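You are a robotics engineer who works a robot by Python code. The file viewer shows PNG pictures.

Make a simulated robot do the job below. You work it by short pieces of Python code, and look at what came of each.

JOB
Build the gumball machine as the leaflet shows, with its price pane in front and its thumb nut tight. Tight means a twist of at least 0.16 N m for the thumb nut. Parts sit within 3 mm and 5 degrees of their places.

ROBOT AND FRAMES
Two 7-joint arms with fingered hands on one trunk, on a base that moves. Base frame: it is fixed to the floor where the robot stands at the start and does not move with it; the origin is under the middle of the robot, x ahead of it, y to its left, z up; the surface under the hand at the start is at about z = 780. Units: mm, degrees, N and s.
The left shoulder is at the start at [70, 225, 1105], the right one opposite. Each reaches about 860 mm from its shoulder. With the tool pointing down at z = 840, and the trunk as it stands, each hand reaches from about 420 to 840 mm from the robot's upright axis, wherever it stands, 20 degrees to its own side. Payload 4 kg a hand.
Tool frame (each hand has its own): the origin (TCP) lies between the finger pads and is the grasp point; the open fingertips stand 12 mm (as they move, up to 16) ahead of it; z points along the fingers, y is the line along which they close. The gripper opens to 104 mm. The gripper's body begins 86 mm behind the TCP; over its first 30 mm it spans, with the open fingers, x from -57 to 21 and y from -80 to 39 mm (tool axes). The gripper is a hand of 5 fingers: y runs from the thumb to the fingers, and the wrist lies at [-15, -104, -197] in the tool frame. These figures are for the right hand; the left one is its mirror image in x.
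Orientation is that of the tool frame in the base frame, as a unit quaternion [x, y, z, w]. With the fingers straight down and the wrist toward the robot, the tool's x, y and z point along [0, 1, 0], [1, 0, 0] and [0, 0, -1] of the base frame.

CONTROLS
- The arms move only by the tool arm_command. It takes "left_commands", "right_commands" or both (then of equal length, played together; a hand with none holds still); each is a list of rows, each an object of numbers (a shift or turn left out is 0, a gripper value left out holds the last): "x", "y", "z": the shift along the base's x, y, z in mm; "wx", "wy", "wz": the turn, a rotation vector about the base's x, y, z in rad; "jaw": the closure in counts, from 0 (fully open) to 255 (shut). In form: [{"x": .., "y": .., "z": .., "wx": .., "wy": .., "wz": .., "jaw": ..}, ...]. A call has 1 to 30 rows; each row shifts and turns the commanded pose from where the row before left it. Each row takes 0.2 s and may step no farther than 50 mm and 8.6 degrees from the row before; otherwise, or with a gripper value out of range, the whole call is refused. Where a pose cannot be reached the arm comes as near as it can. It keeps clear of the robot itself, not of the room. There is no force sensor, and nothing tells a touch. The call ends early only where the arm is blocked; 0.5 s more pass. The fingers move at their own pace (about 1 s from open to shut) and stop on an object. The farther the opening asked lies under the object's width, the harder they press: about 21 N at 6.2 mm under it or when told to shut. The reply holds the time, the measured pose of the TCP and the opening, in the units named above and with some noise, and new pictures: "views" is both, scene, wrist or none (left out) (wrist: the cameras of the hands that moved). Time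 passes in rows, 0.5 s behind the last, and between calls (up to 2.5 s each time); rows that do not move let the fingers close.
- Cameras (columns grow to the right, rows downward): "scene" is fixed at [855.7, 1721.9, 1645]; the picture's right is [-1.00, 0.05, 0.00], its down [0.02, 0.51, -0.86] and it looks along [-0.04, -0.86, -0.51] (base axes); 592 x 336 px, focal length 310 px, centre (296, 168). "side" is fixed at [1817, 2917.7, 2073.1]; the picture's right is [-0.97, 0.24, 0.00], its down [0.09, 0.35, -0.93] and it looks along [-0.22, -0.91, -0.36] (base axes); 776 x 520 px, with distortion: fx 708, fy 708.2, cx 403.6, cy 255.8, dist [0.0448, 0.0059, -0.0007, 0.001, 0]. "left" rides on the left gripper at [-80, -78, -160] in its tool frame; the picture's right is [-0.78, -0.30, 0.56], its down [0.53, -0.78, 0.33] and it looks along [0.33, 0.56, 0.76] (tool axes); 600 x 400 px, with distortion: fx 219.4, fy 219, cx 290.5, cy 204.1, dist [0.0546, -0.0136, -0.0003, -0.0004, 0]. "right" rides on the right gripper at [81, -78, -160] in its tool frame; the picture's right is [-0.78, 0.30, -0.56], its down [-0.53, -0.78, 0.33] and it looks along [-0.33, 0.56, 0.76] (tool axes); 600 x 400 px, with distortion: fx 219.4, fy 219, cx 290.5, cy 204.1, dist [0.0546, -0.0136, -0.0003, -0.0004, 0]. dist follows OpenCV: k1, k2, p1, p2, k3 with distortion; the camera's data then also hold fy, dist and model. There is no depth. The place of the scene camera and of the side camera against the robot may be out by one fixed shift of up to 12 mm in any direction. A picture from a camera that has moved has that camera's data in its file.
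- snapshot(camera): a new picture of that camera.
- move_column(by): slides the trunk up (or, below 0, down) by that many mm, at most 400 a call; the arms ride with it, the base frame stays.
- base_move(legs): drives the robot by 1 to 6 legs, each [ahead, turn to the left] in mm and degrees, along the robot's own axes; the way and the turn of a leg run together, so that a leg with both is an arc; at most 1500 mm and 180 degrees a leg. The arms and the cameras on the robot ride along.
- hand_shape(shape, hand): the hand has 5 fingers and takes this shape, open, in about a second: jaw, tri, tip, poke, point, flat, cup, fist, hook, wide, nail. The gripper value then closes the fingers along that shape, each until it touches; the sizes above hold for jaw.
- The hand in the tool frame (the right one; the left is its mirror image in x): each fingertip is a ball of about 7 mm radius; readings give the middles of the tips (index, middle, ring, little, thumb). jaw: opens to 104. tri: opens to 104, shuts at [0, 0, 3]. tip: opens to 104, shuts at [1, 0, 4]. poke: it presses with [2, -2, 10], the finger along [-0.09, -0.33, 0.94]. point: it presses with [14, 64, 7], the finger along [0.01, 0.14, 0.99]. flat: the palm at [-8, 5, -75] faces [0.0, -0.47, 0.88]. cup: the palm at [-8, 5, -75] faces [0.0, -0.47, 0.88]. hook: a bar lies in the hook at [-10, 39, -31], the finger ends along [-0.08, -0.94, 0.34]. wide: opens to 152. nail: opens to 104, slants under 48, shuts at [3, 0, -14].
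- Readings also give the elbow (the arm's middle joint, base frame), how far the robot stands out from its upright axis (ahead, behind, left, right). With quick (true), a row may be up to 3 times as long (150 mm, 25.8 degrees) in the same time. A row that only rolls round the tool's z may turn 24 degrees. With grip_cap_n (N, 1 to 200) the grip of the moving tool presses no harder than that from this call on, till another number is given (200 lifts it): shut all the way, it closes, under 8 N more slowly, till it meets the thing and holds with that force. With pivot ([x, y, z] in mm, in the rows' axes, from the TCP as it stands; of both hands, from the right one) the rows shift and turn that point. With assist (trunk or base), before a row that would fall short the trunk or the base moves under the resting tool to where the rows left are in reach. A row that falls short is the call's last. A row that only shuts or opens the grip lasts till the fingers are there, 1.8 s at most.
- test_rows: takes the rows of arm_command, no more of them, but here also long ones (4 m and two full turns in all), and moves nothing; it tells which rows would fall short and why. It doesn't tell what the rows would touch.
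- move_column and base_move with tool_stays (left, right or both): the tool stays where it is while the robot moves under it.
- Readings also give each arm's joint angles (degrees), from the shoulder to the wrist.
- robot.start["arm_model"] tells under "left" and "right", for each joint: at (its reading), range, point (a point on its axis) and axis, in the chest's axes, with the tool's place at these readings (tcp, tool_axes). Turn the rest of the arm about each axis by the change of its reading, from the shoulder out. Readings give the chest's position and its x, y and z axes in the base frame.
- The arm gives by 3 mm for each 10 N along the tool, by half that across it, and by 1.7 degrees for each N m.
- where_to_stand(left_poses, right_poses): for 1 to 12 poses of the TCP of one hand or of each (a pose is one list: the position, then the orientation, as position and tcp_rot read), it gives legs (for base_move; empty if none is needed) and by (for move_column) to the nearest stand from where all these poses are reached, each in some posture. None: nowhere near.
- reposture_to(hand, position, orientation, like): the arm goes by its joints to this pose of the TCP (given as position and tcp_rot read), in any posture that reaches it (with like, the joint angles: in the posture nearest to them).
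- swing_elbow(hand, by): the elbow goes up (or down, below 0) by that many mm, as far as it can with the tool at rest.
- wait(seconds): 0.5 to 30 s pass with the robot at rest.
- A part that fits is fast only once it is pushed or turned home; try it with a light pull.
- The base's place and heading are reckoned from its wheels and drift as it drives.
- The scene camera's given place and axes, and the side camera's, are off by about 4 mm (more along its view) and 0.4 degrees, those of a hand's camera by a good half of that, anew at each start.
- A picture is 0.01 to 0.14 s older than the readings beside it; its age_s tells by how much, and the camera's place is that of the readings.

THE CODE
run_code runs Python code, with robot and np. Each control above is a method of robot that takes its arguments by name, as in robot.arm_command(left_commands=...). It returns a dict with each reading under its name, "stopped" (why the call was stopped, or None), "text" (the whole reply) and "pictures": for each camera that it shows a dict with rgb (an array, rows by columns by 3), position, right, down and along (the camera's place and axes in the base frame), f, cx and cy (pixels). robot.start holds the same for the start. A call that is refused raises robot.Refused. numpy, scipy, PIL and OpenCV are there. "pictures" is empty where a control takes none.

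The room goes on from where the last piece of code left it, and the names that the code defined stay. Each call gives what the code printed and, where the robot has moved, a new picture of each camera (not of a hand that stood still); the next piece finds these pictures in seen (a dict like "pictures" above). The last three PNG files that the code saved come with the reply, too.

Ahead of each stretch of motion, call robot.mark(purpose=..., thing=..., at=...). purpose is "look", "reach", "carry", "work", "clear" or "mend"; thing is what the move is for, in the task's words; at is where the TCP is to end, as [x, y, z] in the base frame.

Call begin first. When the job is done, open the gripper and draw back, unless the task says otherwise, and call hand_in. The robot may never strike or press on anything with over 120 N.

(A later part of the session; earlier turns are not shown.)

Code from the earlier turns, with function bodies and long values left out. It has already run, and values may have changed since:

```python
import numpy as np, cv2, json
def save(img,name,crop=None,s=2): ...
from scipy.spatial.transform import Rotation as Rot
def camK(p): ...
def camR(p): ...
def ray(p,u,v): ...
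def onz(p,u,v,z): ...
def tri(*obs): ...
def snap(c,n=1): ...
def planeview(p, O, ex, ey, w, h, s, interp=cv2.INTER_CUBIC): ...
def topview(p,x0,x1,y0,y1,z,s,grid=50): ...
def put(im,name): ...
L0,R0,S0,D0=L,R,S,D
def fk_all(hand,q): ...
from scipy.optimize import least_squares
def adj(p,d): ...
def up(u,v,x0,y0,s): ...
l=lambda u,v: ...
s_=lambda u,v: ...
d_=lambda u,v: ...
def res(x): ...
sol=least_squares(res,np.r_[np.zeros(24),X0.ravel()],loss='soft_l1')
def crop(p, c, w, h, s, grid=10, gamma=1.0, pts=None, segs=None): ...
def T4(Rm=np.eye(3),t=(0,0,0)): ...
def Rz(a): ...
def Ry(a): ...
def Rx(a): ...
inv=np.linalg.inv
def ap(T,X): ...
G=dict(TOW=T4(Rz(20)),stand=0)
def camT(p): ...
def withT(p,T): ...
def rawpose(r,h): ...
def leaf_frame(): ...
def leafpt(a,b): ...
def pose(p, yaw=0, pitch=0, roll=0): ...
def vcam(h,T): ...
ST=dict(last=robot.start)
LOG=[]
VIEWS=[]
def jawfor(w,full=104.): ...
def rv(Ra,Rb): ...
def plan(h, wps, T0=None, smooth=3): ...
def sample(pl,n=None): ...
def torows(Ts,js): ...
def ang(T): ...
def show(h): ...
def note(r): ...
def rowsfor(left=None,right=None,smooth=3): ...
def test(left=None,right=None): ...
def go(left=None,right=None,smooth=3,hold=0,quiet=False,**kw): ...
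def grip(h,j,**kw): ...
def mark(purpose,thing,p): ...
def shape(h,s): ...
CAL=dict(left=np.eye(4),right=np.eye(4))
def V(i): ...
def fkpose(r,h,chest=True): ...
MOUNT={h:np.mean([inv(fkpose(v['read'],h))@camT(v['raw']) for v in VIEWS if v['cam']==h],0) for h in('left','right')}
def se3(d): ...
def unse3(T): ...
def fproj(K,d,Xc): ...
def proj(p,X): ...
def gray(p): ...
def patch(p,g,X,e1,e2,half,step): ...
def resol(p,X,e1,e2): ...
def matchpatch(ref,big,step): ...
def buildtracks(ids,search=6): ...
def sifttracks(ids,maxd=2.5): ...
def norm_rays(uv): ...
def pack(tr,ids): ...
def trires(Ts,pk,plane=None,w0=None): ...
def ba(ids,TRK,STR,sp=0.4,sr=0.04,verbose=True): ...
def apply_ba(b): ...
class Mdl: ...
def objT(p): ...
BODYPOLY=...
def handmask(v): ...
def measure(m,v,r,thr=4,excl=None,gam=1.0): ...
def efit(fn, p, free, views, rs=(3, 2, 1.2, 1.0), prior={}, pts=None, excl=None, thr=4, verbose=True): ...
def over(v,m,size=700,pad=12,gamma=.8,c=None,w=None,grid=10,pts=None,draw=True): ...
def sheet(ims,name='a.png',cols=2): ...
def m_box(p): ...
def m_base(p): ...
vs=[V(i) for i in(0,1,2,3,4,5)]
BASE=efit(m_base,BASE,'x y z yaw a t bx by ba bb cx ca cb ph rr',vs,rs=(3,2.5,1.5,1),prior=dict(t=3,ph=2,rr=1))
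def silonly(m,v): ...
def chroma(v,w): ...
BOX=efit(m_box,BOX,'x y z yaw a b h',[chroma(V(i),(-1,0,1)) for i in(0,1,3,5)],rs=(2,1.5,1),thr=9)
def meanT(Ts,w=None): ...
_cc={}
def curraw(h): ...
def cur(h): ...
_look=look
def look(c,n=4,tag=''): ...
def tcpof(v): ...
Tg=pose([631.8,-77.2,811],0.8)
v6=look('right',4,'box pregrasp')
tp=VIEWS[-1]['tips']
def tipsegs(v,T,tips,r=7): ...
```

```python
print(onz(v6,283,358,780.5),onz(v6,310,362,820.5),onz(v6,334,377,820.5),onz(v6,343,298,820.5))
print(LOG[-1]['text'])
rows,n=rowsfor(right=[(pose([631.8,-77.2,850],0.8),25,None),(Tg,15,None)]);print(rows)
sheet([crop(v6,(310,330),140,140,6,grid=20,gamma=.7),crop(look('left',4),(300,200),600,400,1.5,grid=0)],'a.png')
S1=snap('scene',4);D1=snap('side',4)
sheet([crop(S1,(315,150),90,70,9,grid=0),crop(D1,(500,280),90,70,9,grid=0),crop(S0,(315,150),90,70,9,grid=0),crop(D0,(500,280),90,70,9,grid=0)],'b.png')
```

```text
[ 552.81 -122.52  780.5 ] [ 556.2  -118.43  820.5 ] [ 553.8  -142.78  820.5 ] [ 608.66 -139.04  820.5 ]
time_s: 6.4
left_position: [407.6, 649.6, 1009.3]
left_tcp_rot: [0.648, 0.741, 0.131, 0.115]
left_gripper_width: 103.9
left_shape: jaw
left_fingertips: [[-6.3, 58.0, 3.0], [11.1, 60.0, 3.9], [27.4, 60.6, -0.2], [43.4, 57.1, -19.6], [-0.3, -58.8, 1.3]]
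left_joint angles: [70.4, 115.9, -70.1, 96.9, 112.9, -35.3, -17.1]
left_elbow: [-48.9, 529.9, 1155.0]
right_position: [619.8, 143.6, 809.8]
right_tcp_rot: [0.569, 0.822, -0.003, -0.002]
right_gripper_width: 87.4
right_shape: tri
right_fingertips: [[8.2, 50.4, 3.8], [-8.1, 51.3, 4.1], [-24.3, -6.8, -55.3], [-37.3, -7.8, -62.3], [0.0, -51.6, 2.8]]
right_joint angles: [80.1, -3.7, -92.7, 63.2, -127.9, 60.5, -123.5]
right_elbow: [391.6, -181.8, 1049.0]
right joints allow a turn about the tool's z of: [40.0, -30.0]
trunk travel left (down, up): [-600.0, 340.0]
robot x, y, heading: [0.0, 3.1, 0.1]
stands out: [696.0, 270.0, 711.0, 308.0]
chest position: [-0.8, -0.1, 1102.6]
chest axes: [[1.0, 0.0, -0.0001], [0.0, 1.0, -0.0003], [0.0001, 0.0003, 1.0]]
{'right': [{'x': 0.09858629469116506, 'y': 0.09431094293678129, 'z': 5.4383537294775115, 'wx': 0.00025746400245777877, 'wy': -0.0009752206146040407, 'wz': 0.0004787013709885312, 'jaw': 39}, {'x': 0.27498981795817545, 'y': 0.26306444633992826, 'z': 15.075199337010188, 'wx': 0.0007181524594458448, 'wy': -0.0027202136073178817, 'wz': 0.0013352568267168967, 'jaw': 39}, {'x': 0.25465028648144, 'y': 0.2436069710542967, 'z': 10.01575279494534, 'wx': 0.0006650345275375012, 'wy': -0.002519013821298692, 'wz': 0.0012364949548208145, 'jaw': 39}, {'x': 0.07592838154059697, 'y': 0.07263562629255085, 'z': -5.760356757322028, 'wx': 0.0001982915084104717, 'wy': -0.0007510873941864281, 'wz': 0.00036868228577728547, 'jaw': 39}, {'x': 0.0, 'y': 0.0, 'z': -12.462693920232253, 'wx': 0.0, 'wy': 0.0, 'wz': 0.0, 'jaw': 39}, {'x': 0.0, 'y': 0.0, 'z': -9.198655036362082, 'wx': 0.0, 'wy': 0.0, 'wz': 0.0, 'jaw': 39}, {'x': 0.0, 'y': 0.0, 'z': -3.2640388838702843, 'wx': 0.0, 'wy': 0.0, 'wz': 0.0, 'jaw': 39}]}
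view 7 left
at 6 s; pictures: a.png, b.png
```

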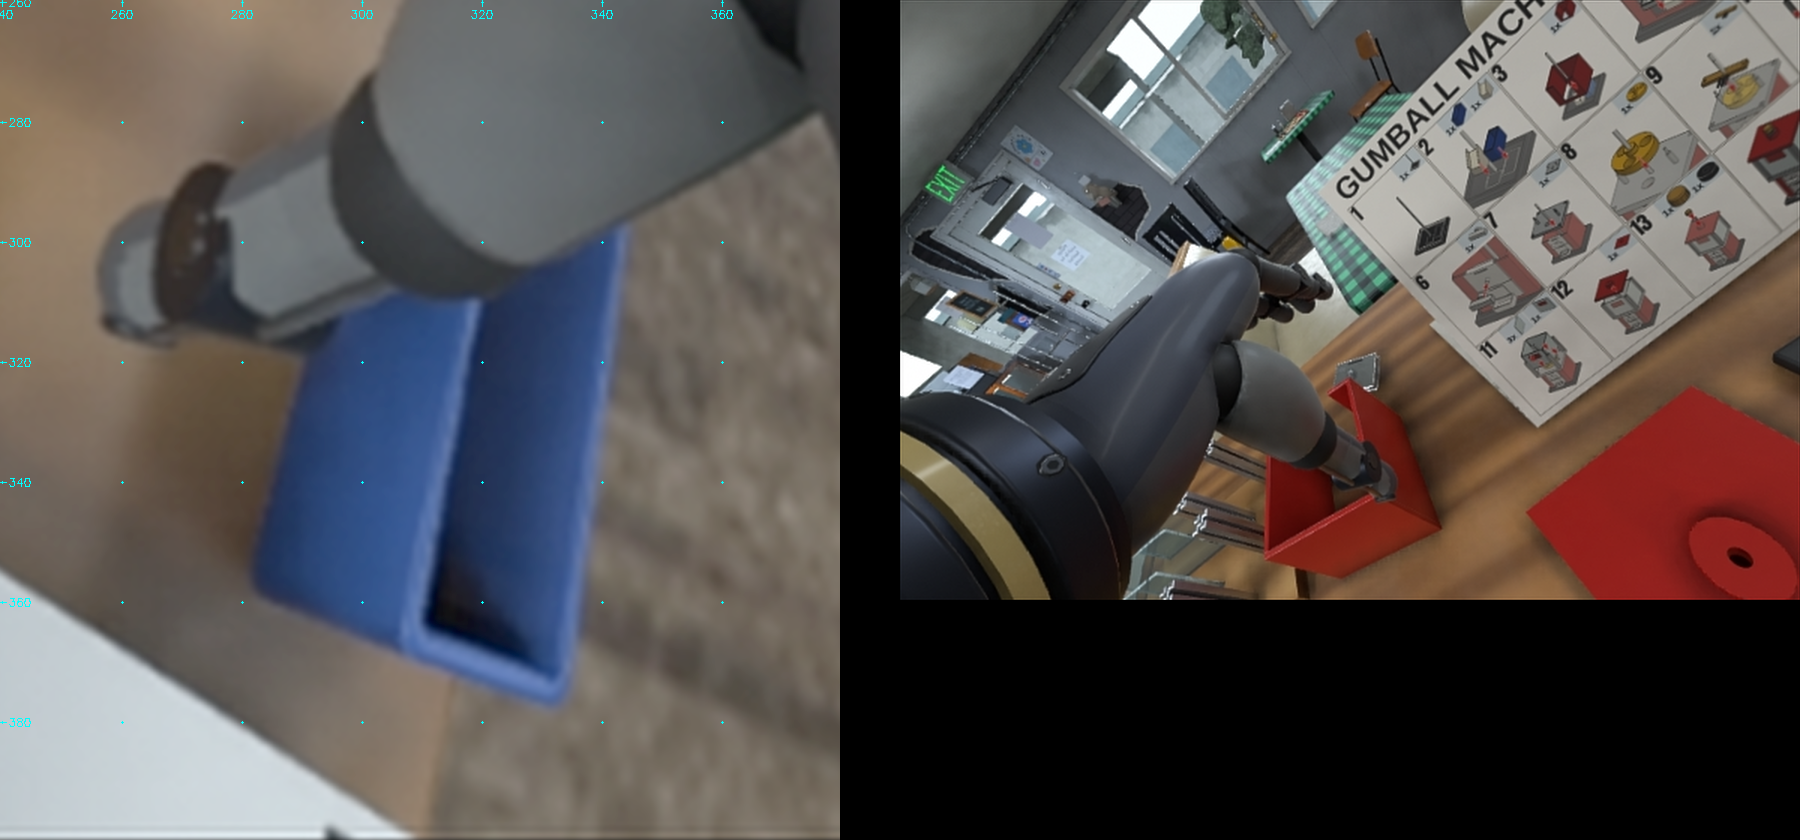

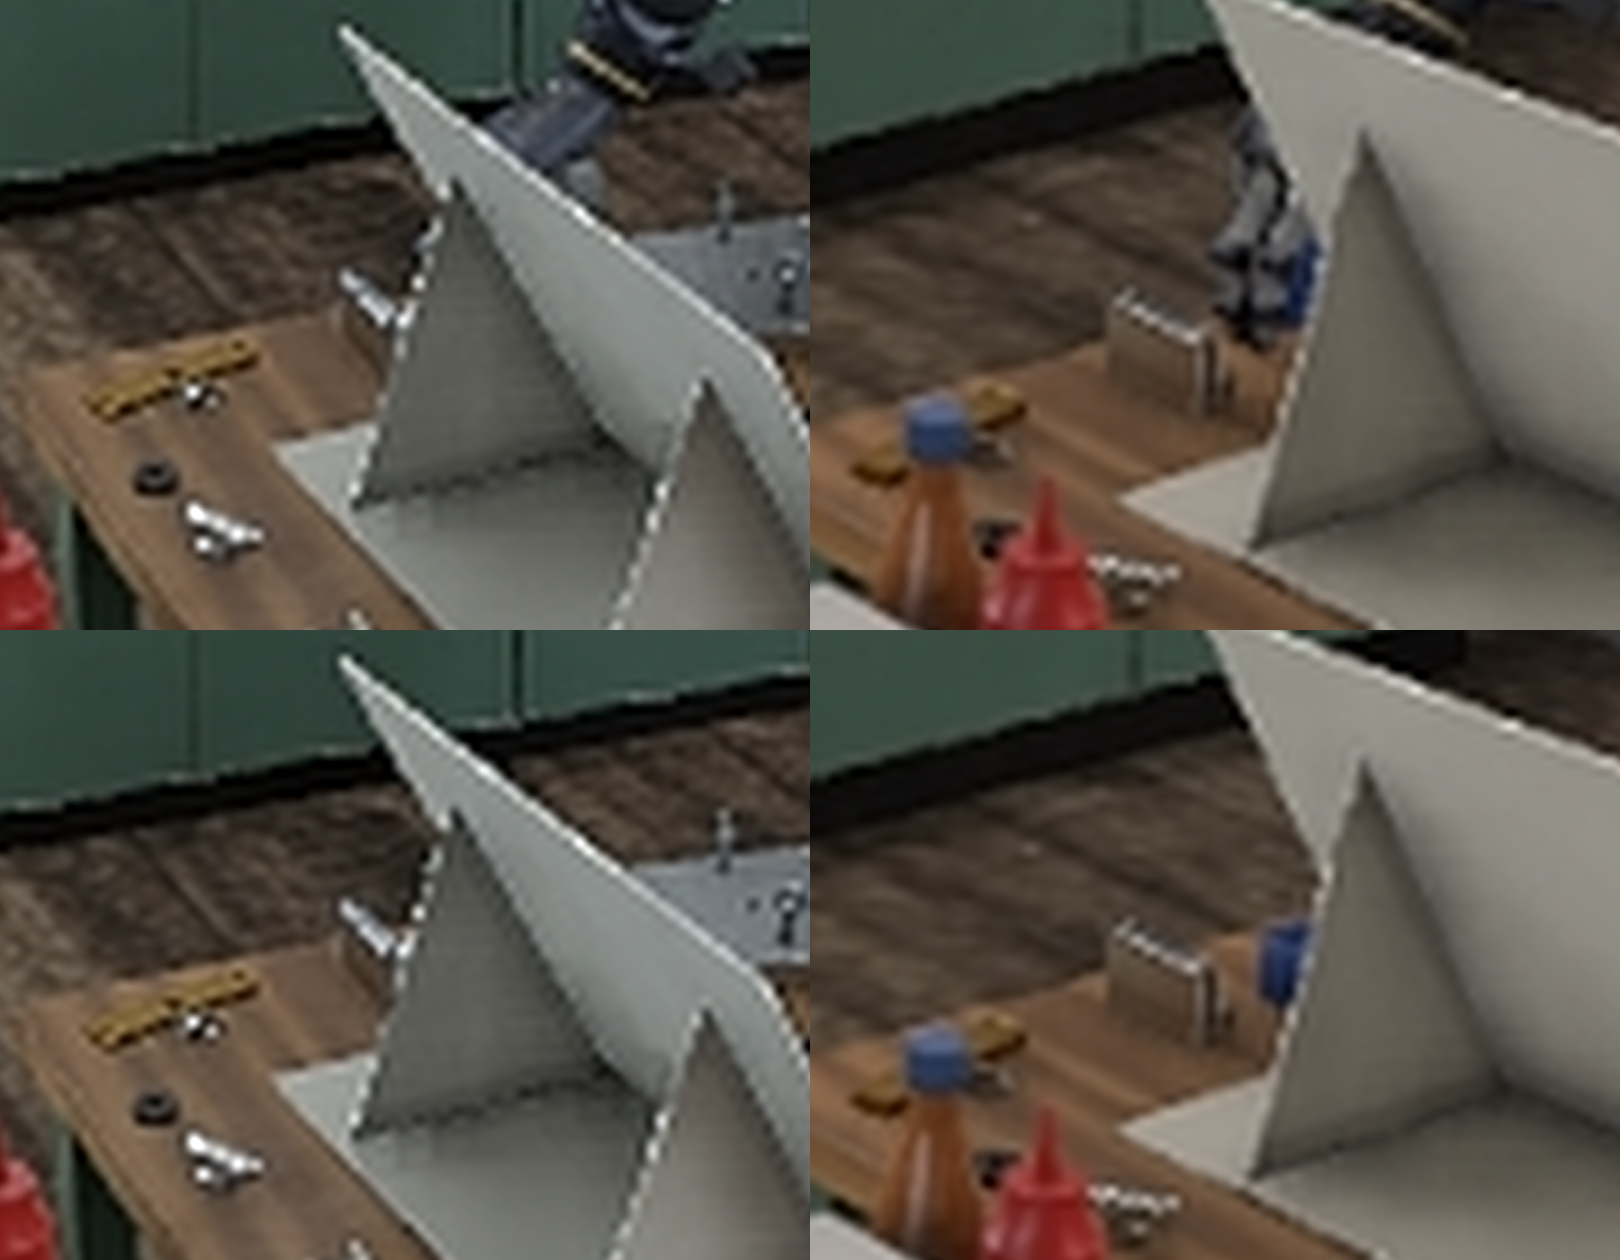

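```python
def m_box(p):
    m=Mdl();m.T=objT(p);a,b,h,t=p['a']/2,p['b']/2,p['h'],p['t']
    m.box(-a,a,-b,b,0,h,12,6,solid=False);m.rect(-a+t,a-t,-b+t,b-t,h,12,tag='in');m.solid(-a,a,-b,b,0,h-.1)
    return m.fin()
B2=dict(BOX,a=68,b=27,h=40,z=780.3,x=587,y=-131,yaw=0)
B2=efit(m_box,B2,'x y yaw',[],rs=(0,),pts=[(v6,lambda p:ap(objT(p),[-34,13.5,0]),(282,358),1),(v6,lambda p:ap(objT(p),[-34,13.5,40]),(308,366),1),(v6,lambda p:ap(objT(p),[-34,-13.5,40]),(333.5,378),1)],verbose=False)
print(B2)
B2=efit(m_box,B2,'x y yaw b h t',[v6],rs=(3,2,1.2),prior=dict(h=2,t=.7))
def m_deck(p):
    m=Mdl();m.T=objT(p);a=p['a']/2  # z = top face
    m.box(-a,a,-a,a,-p['t'],0,14,0)
    m.circ((0,0,0),p['r0'],12,tag='hole');m.circ((p['hx'],0,0),p['r1'],24,tag='big')
    s,w=p['s'],p['sw']/2
    for i in(-1,1):
        for j in(-1,1):m.rect(i*s-w,i*s+w,j*s-w,j*s+w,0,3,tag='sock')
        m.sil((0,i*p['py'],3),(0,i*p['py'],p['ph']),p['pr'],5,'post');m.cyl(0,i*p['py'],p['pr'],0,p['ph'])
        m.sil((0,i*p['py'],p['ph']+1),(0,i*p['py'],p['ph']+8),2,3,'pin')
    return m.fin()
DECK=dict(x=473,y=-56,z=803,yaw=-8,a=148,t=8,r0=4.8,hx=-28,r1=13.5,s=65,sw=10,py=53,ph=28,pr=4)
vs=[V(i) for i in(0,1,3,5,6)]
sheet([over(v6,m_box(B2))]+[over(v,m_deck(DECK)) for v in vs[:3]])
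```

```text
{'x': 587.3306273975262, 'y': -131.15569875263895, 'z': 780.3, 'yaw': 0.9486619669637854, 'a': 68, 'b': 27, 'h': 40, 't': 2}
x=587.40(0.06) y=-132.26(0.22) yaw=2.00(0.28) b=26.83(0.23) h=38.11(0.26) t=2.04(0.09)
   n/medres: [(6, 54, 0.1)]
at 6 s; pictures: a.png
```

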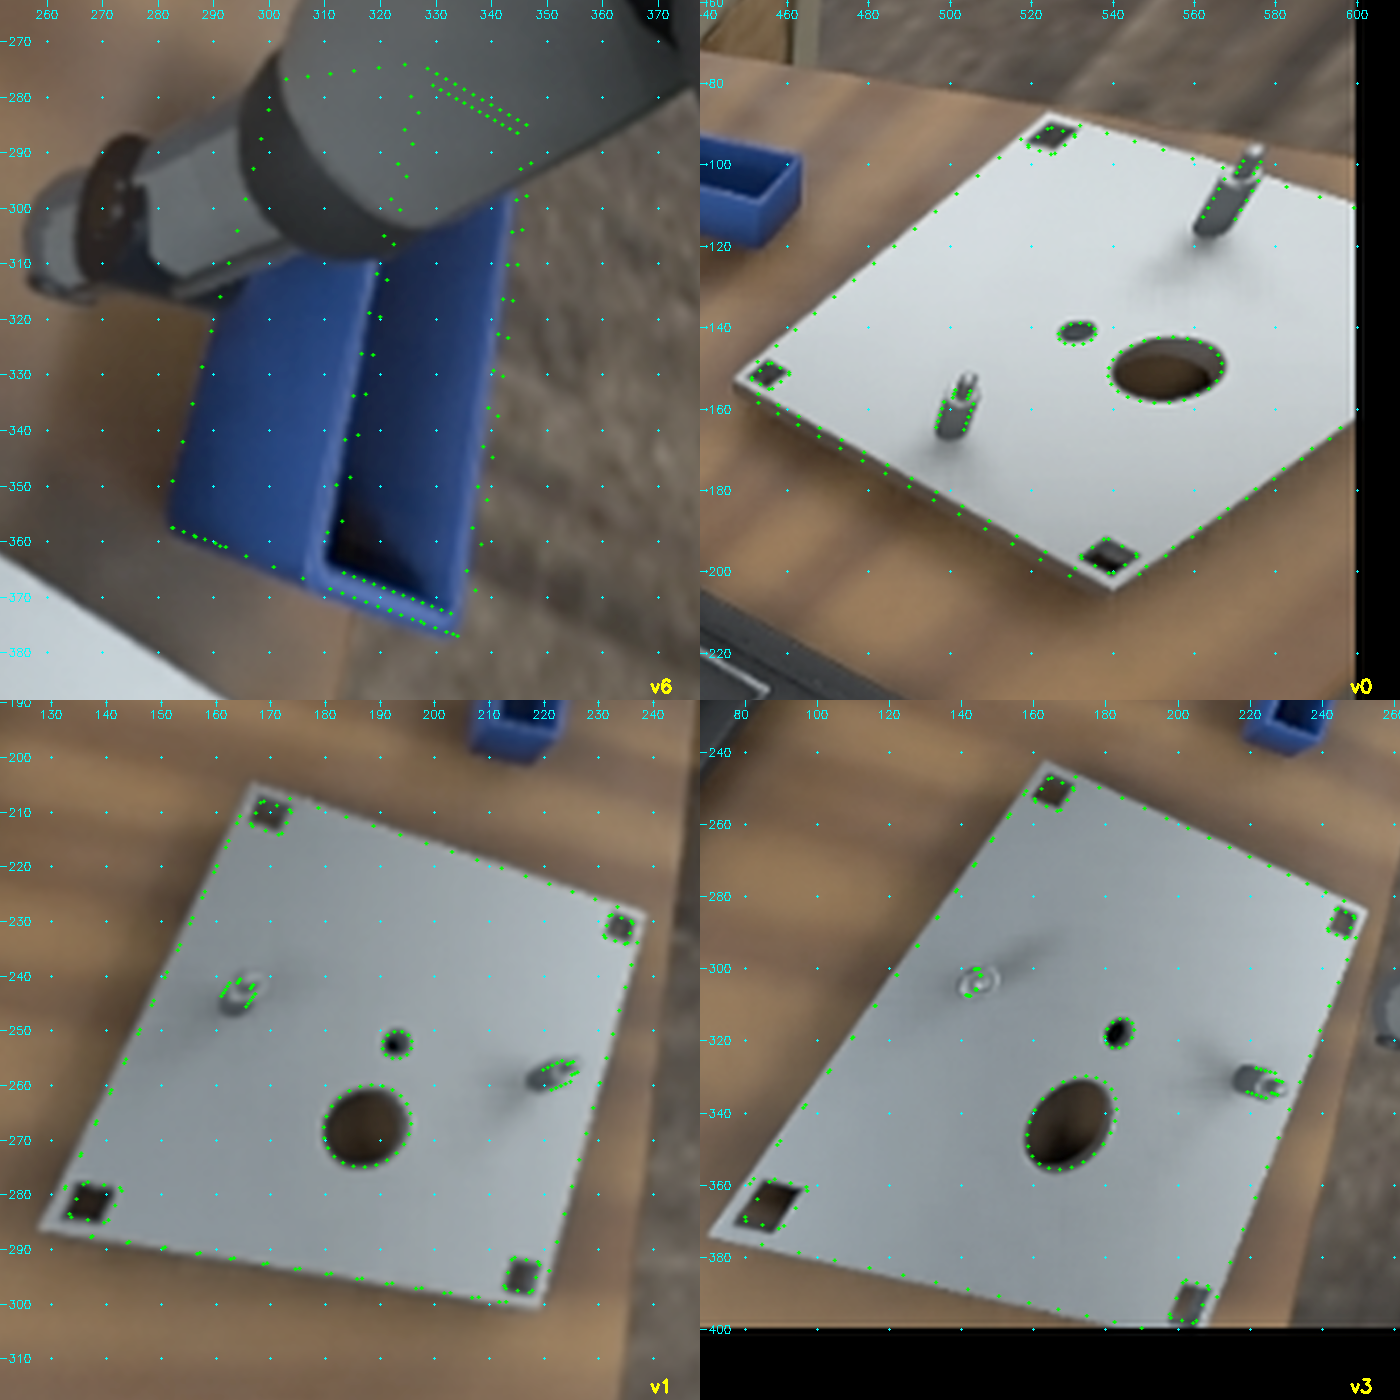

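```python
DECK=efit(m_deck,DECK,'x y z yaw a t r0 hx r1 s sw py pr',vs,rs=(2,1.5,1),prior=dict(t=3))
B2.update(x=587.3,y=-130.6,yaw=0.9,b=27,h=40,t=2)
B2=efit(m_box,B2,'x y yaw b t',[v6],rs=(1.2,1),prior=dict(t=.5))
B1=efit(m_box,dict(BOX,a=68,b=B2['b'],h=40,t=B2['t'],z=780.3),'x y z yaw a h',[V(3),V(5)],rs=(1,.8),prior=dict(z=1))
sheet([over(v6,m_box(B2)),over(V(5),m_box(B1)),over(v6,m_deck(DECK)),over(V(0),m_deck(DECK))])
print(ap(objT(DECK),[[74,-74,0],[74,74,0]]))
```

```text
x=473.01(0.03) y=-55.13(0.04) z=805.78(0.17) yaw=-8.17(0.03) a=148.81(0.06) t=0.07(0.17) r0=4.41(30.00) hx=-28.80(30.00) r1=13.15(30.00) s=65.50(30.00) sw=10.42(30.00) py=51.44(0.16) pr=4.89(0.08)
   n/medres: [(0, 118, 0.1), (1, 142, 0.09), (3, 118, 0.05), (5, 42, 0.07), (6, 29, 1.11)]
x=587.34(0.05) y=-130.55(0.11) yaw=1.76(0.26) b=26.55(0.21) t=2.02(0.08)
   n/medres: [(6, 53, 0.1)]
x=630.71(0.26) y=-76.61(0.22) z=783.32(0.82) yaw=0.11(0.17) a=68.00(0.22) h=37.10(0.38)
   n/medres: [(3, 122, 0.23), (5, 130, 0.14)]
[[ 535.75 -138.9   805.78]
 [ 556.77    7.6   805.78]]
at 6 s; pictures: a.png
```

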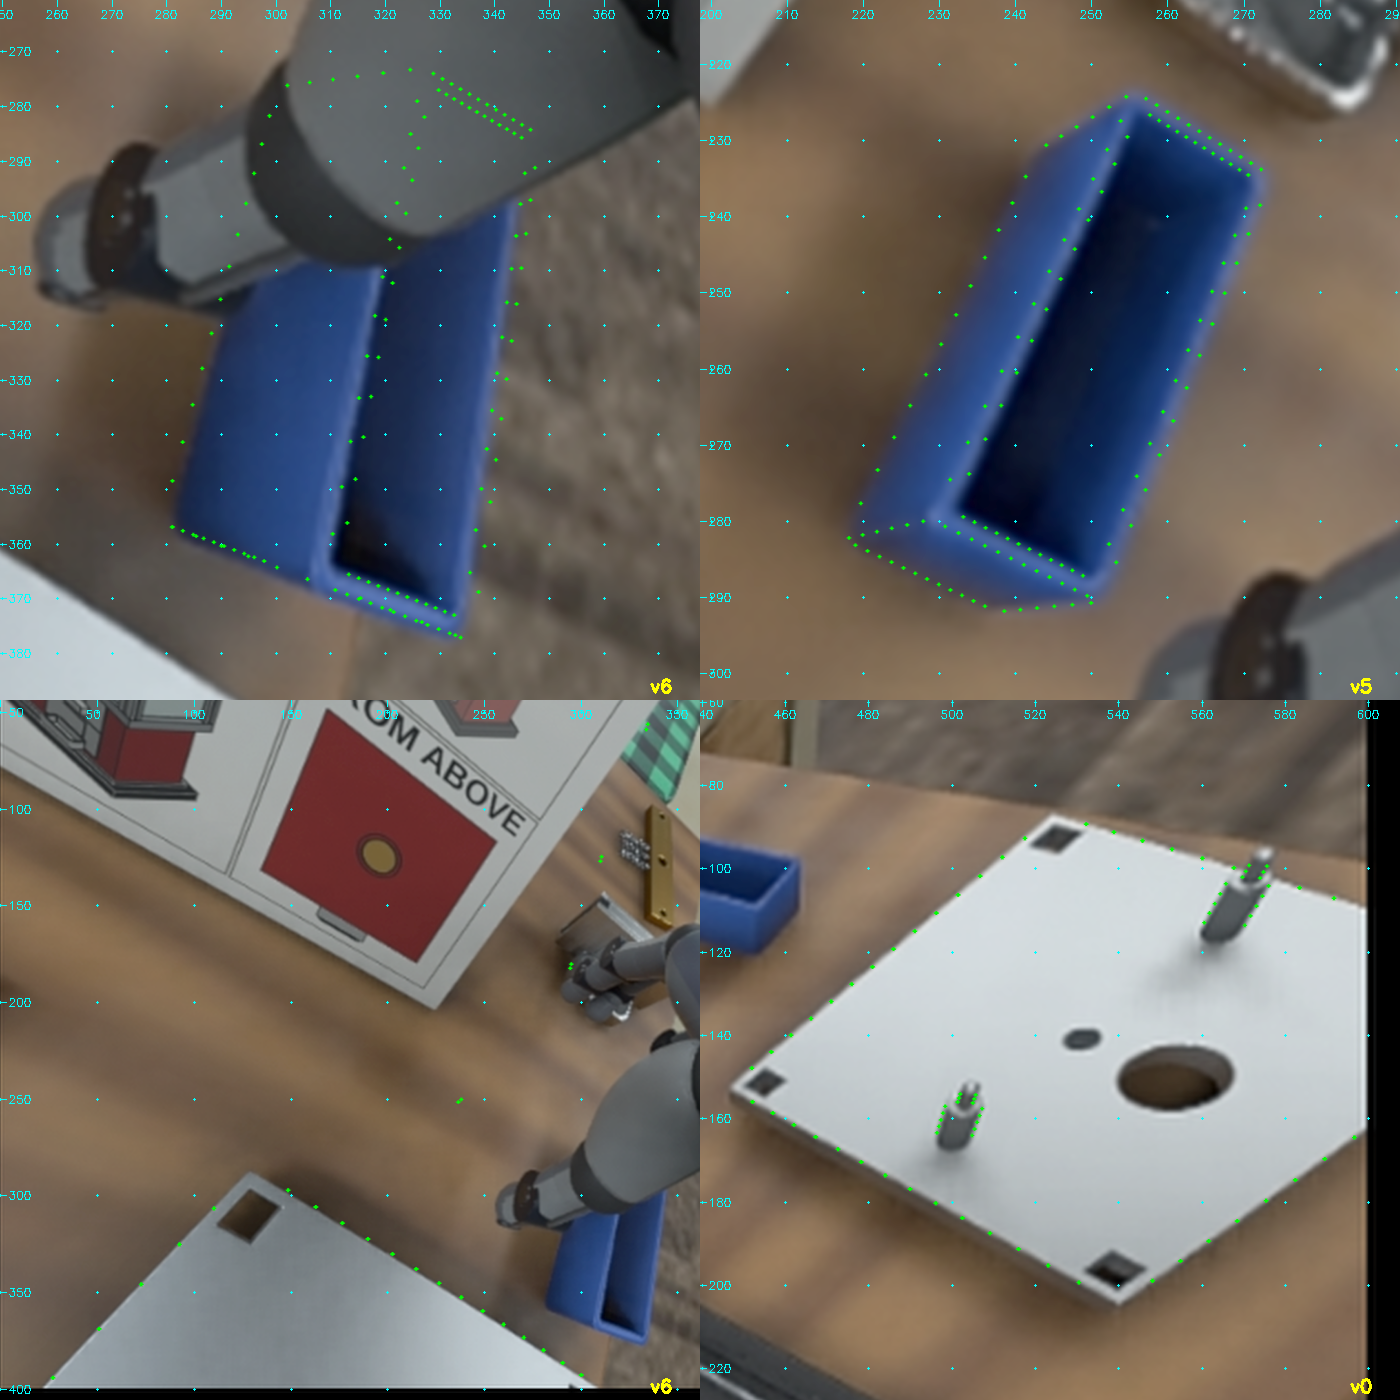

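```python
_fproj=fproj
def fproj(K,d,Xc):
    z=np.maximum(Xc[...,2],1e-3);r2=(Xc[...,0]**2+Xc[...,1]**2)/z**2
    Xc=Xc.copy();k=np.where(r2>4.5,np.sqrt(4.5/np.maximum(r2,1e-9)),1);Xc[...,0]*=k;Xc[...,1]*=k
    return _fproj(K,d,Xc)
mark('mend','coin box',[587.3,-130.7,818])
go(right=[(pose([630,-79,842],0.8),18,None),(pose([587.3,-130.7,846],1.0),25,jawfor(78)),(pose([587.3,-130.7,836],1.0),10,None)])
v=look('right',4,'over box')
sheet([over(v,m_box(B2),900,pad=25)],'a.png',1)
```

```text
right W [ 586.81 -130.71  836.45] ypr [0.94 0.4  0.19] w 75.8 q [82.8, 10.2, -92.7, 83.0, -128.7, 64.0, -118.8] elbow [ 281.94 -382.6  1060.6 ]
   err [-0.49 -0.01  0.45] [ 0.19 -0.4  -0.06] rows 8
view 8 right over box
at 8 s; pictures: scene, right, side, a.png
```

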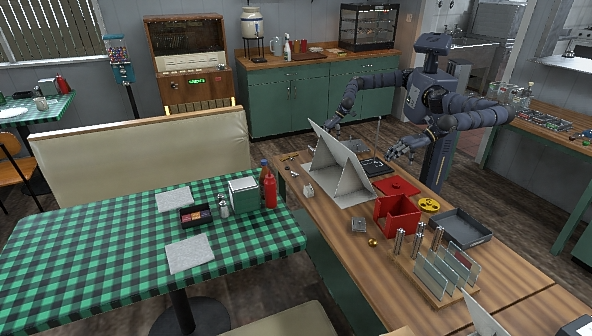

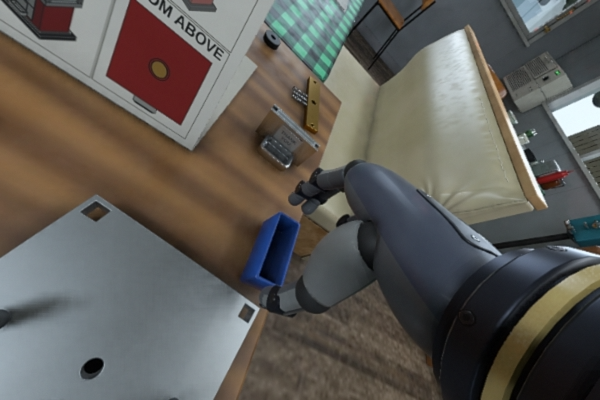

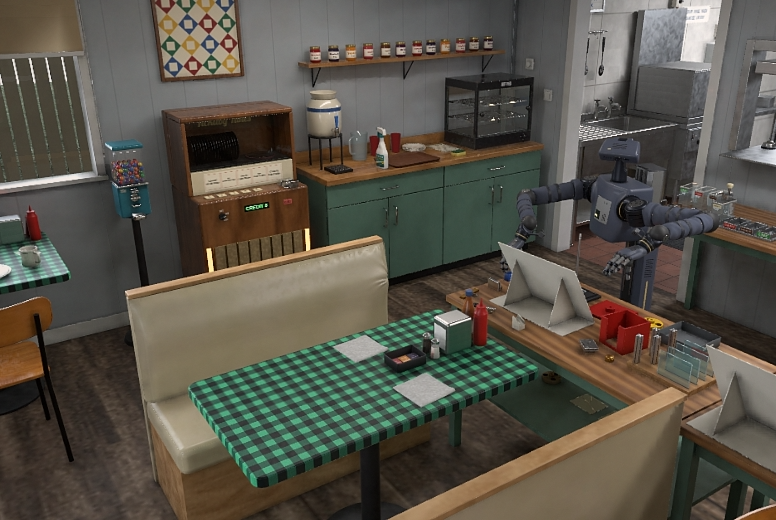

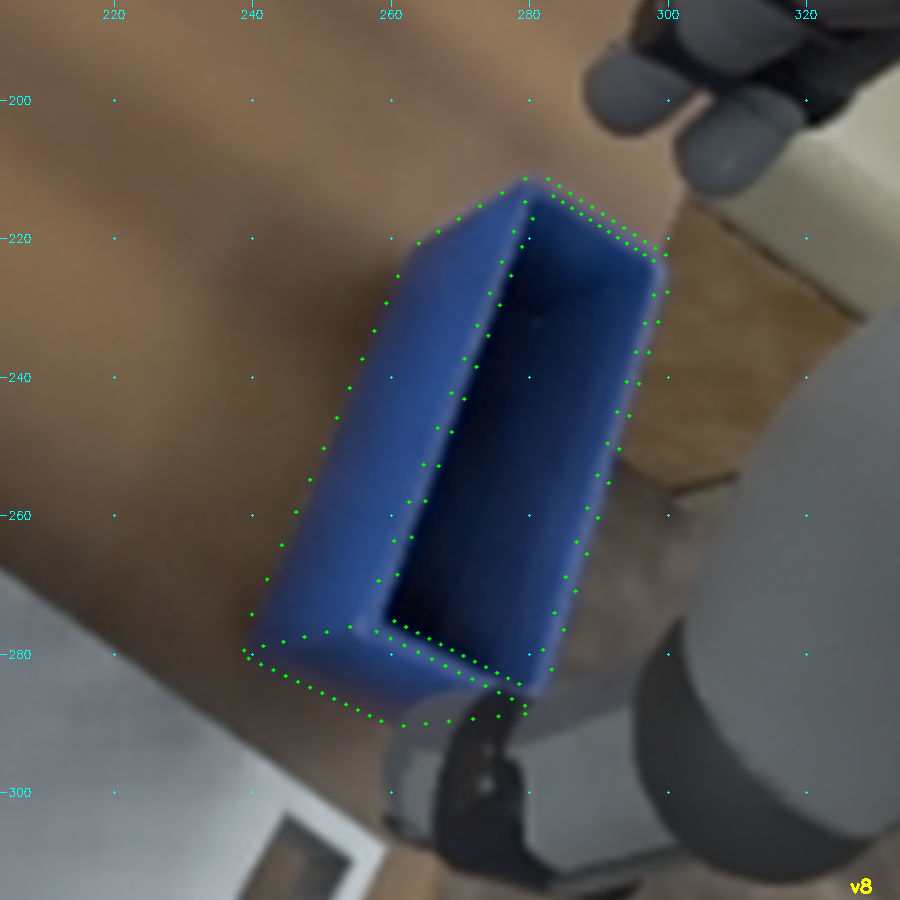

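```python
go(right=[(pose([587.5,-130.7,817.5],1.8),8,None),(pose([587.5,-130.7,815.3],1.8),2,jawfor(69))],smooth=2)
grip('right',255)
v=look('right',4,'box gripped')
sheet([over(v,m_box(B2),900,pad=25)],'a.png',1)
```

```text
right W [ 587.06 -130.69  816.69] ypr [ 2.03 -0.3  -0.1 ] w 70.3 q [81.3, 9.6, -93.8, 81.2, -129.1, 62.1, -120.1] elbow [ 282.18 -379.61 1054.1 ]
   err [-0.44  0.01  1.39] [-0.11  0.29  0.22] rows 5
right W [ 586.95 -130.6   816.23] ypr [ 2.02 -0.34 -0.08] w 65.7 q [81.2, 9.6, -93.8, 81.2, -129.1, 62.1, -120.1] elbow [ 280.69 -379.91 1050.  ]
   tips [[8.3, 39.1, 4.5], [-8.8, 39.2, 4.0], [-24.4, -6.8, -55.9], [-37.4, -8.0, -61.9], [0.1, -42.7, 3.3]]
view 9 right box gripped
at 11 s; pictures: scene, right, side, a.png
```

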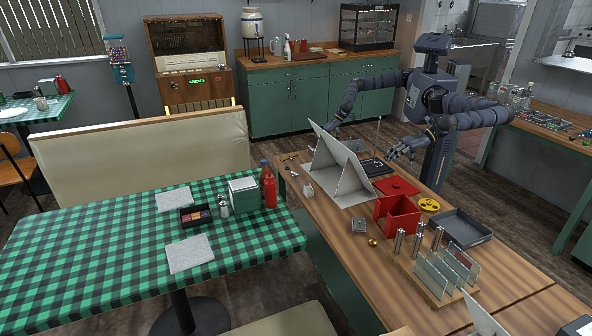

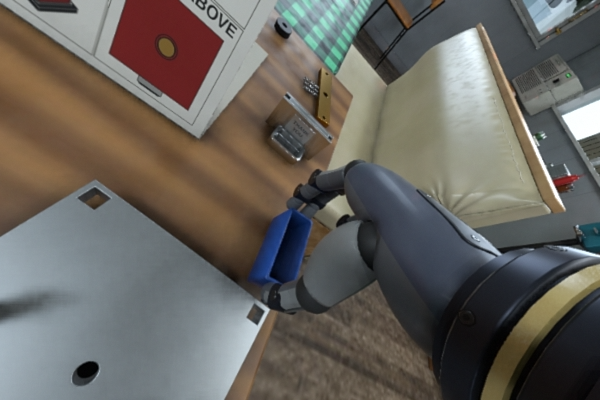

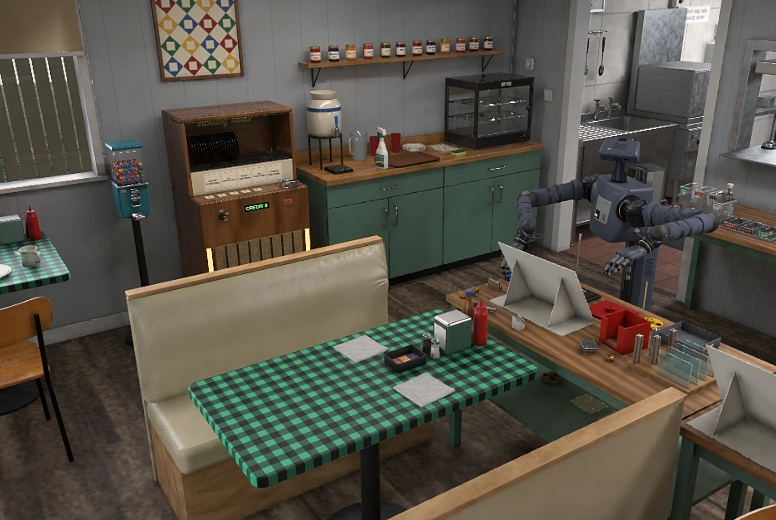

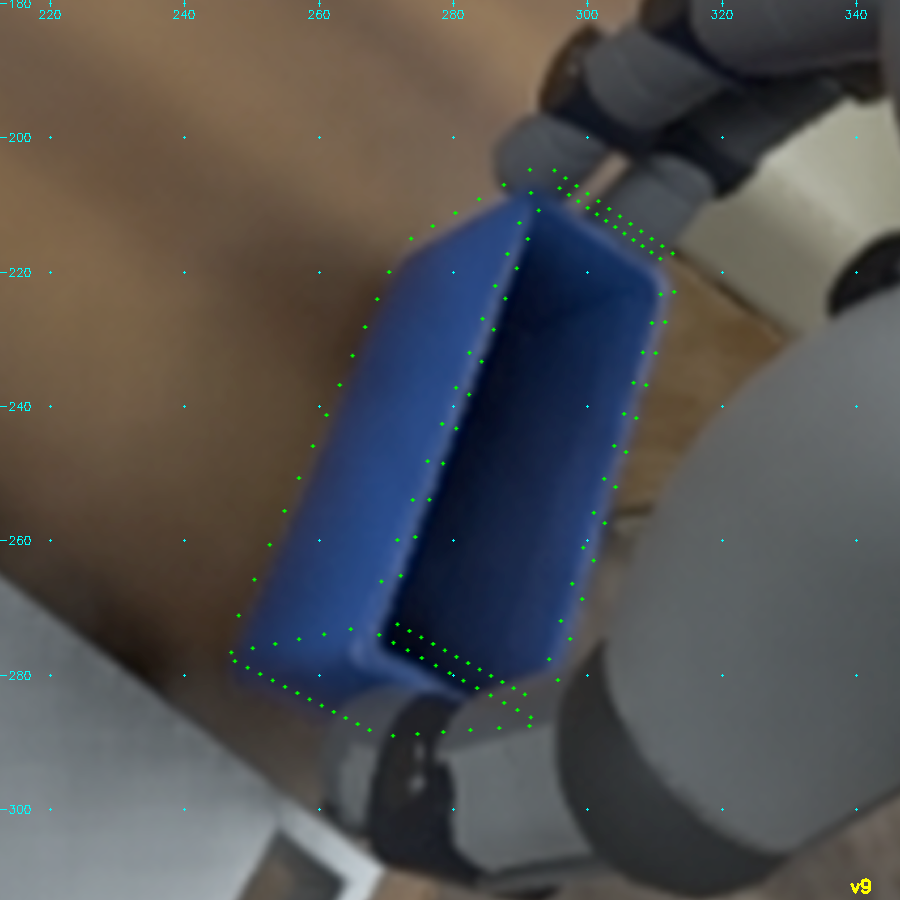

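```python
B3=efit(m_box,dict(B2,x=584.6,y=-130.3,yaw=2.,rx=0,ry=0,b=26.5),'x y yaw a b h',[v],rs=(1.5,1),prior=dict(a=1,b=1,h=1))
HELD=inv(tcpof(v))@objT(B3);print(HELD[:3,3])
TM=objT(BASE)
tgt=TM@T4(t=(BASE['bx'],BASE['by'],0))
Th=T4(t=(0,0,14))@tgt@inv(HELD);print(Th[:3,3],ang(Th))
mark('carry','coin box',tgt@inv(HELD))
w=[(pose([587,-128,888],2),18,None),(T4(t=(8,-25,36))@Th,35,None),(Th,15,None)]
test(right=w)
go(right=w)
v=look('right',4,'box hover')
def parof(T,p):
    y,ry,rx=Rot.from_matrix(T[:3,:3]).as_euler('ZYX',degrees=True);return dict(p,x=T[0,3],y=T[1,3],z=T[2,3],yaw=y,ry=ry,rx=rx)
Bh=parof(tcpof(v)@HELD,B3)
sheet([over(v,m_box(Bh),800,pad=20),over(v,m_base(BASE),800,pad=5)],'a.png',2)
```

```text
x=585.30(0.20) y=-132.48(0.14) yaw=2.31(0.18) a=68.45(0.38) b=27.29(0.14) h=36.54(0.27)
   n/medres: [(9, 71, 0.1)]
[-1.77 -1.5  35.95]
[500.87 136.6  849.44] [-0.24 -0.34 -0.08]
right right hand would fall short: row 2, 3 (row 2: the arm would meet the robot's body; short by 9.0 mm and 0.0 degrees; no clear posture reaches the last pose from here; it does with the tool turned by [14.0, 5.0, 0.0] degrees about the base axes; with assist the robot looks for a place from which the rows are in reach)
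right 
right W [513.   103.02 881.81] ypr [-0.1   0.11 -0.08] w 62.0 q [86.7, -21.2, -91.6, 75.6, -129.3, 81.3, -99.8] elbow [ 316.14 -208.82 1088.  ]
   err [ 12.13 -33.58  32.38] [ 0.   -0.45  0.15] rows 17
view 10 right box hover
at 14 s; pictures: scene, right, side, a.png
```

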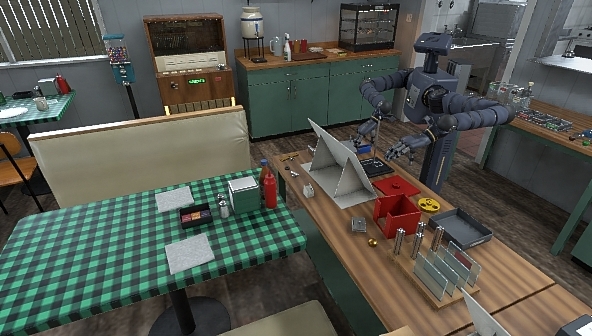

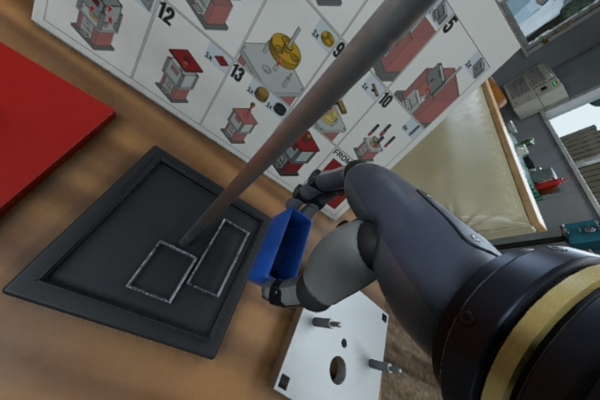

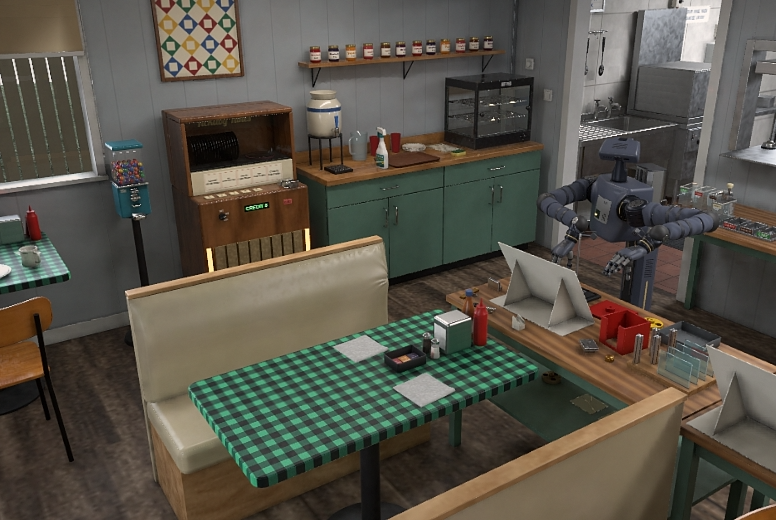

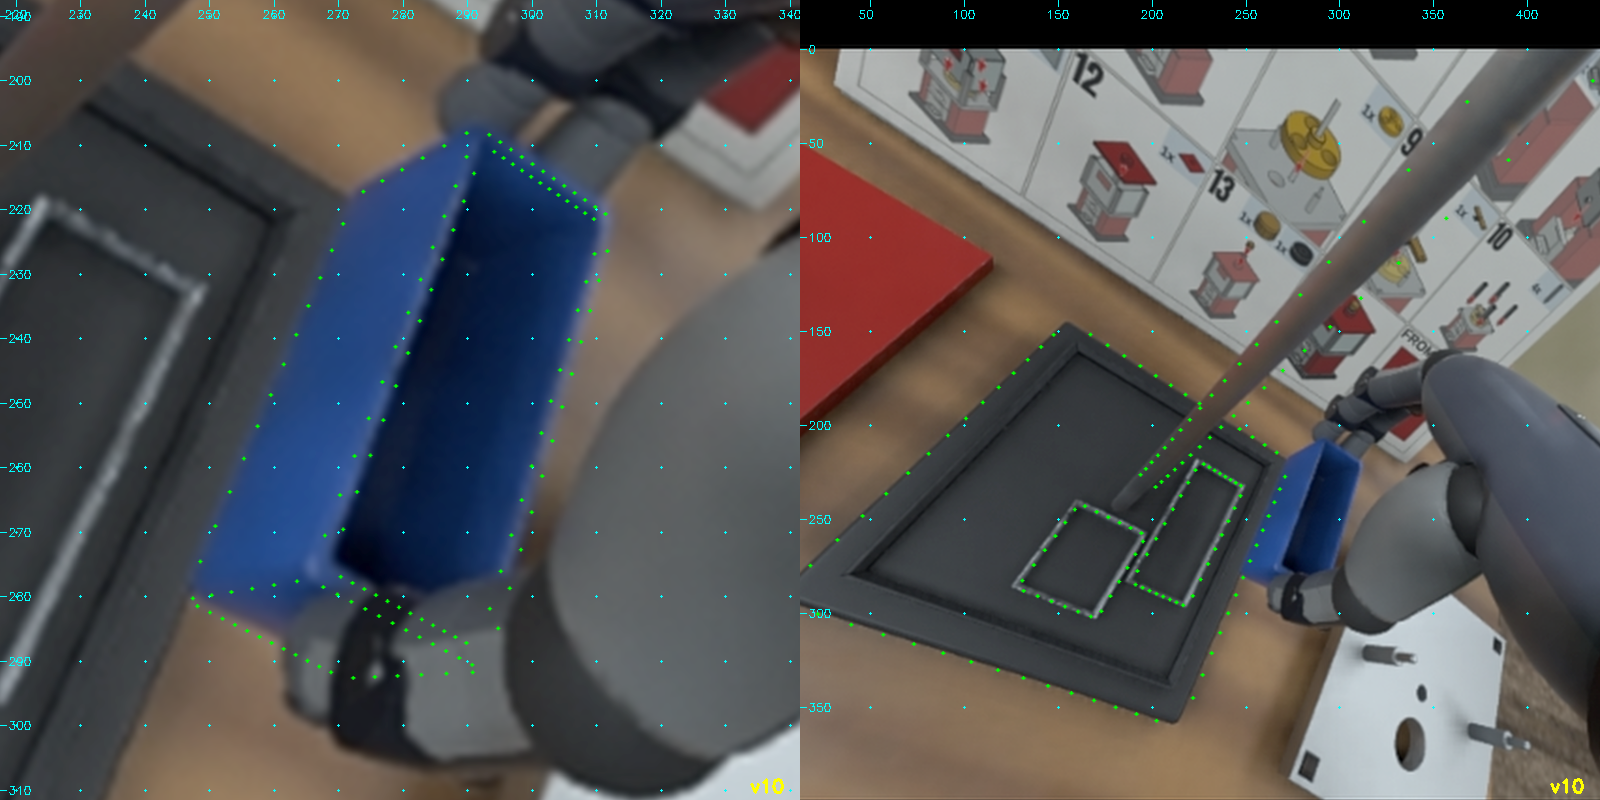

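```python
print(ST['last']['text'])
for h in('left','right'):
    p,Rm,pts,axs=fk_all(h,[0]*7);print(h,p);print(Rm);print(np.c_[pts,axs])
```

```text
time_s: 13.8
left_position: [407.6, 649.5, 1009.1]
left_tcp_rot: [0.648, 0.741, 0.132, 0.114]
left_gripper_width: 103.9
left_shape: jaw
left_fingertips: [[-6.3, 58.0, 3.0], [11.1, 60.0, 3.9], [27.4, 60.6, -0.2], [43.4, 57.1, -19.6], [-0.3, -58.8, 1.3]]
left_joint angles: [70.5, 116.0, -70.3, 96.9, 112.8, -35.1, -17.1]
left_elbow: [-48.6, 528.5, 1153.7]
right_position: [446.3, 273.3, 882.1]
right_tcp_rot: [0.575, 0.818, 0.0, 0.001]
right_gripper_width: 62.0
right_shape: tri
right_fingertips: [[9.2, 37.7, 4.0], [-7.6, 37.9, 3.6], [-25.3, -4.8, -65.9], [-37.0, -5.4, -71.0], [-0.1, -41.5, 3.0]]
right_joint angles: [86.7, -21.2, -91.6, 75.6, -129.3, 81.3, -99.8]
right_elbow: [368.5, -88.1, 1088.0]
right hand out of reach, approached as far as the arm can: row 13 (row 13: the arm would meet the robot's body; short by 5.0 mm and 0.0 degrees)
right joints allow a turn about the tool's z of: [0.0, -50.0]
trunk travel left (down, up): [-600.0, 340.0]
robot x, y, heading: [0.0, 3.1, 0.1]
stands out: [518.0, 270.0, 711.0, 308.0]
chest position: [0.2, 0.1, 1103.7]
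chest axes: [[1.0, 0.0, -0.0002], [0.0, 1.0, -0.0002], [0.0002, 0.0002, 1.0]]
left [  34.63  210.   -860.32]
[[ 0.   0.8 -0.6]
 [ 1.  -0.   0. ]
 [ 0.  -0.6 -0.8]]
[[  69.9   154.8     0.1     0.     -1.     -0.  ]
 [  69.89  224.8     0.1     1.     -0.      0.  ]
 [  69.93  224.85  -98.88   -0.     -0.      1.  ]
 [  89.88  224.91 -329.91   -0.     -1.     -0.  ]
 [  69.91  224.89 -429.19   -0.     -0.      1.  ]
 [  69.92  224.95 -639.96   -0.     -1.     -0.  ]
 [  69.92  224.94 -694.94    0.     -0.      1.  ]]
right [  34.62 -210.08 -860.37]
[[-0.   0.8 -0.6]
 [ 1.   0.   0. ]
 [ 0.  -0.6 -0.8]]
[[  69.9  -155.2     0.      0.     -1.     -0.  ]
 [  69.91 -225.2    -0.02   -1.      0.     -0.  ]
 [  69.98 -225.23  -99.04    0.      0.     -1.  ]
 [  89.99 -225.15 -329.94   -0.     -1.     -0.  ]
 [  69.93 -225.15 -429.18    0.      0.     -1.  ]
 [  69.92 -225.07 -639.97    0.     -1.     -0.  ]
 [  69.92 -225.1  -695.03    0.      0.     -1.  ]]
at 14 s; pictures: none, as the robot has not moved
```

```python
S1=snap('scene',12);D1=snap('side',12)
CSd=dict(S=sol.x[12:18],D=sol.x[18:24])
def fixedW(p,c): q=adj(p,CSd[c]);q=withT(q,inv(T4(Rz(20)))@camT(q));q['id']=c;return q
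Sw=fixedW(S1,'S');Dw=fixedW(D1,'D')
ims=[]
for X in([907,260,805],[820,548,800],[901,69,790]):
    for c in(Sw,Dw): ims.append(crop(c,proj(c,X)[0],36,36,14,grid=0))
sheet(ims,'a.png',2)
sheet([crop(V(4),(300,300),200,200,5,grid=20),crop(V(2),(260,310),240,180,4,grid=20)],'b.png')
```

```text
at 14 s; pictures: a.png, b.png
```

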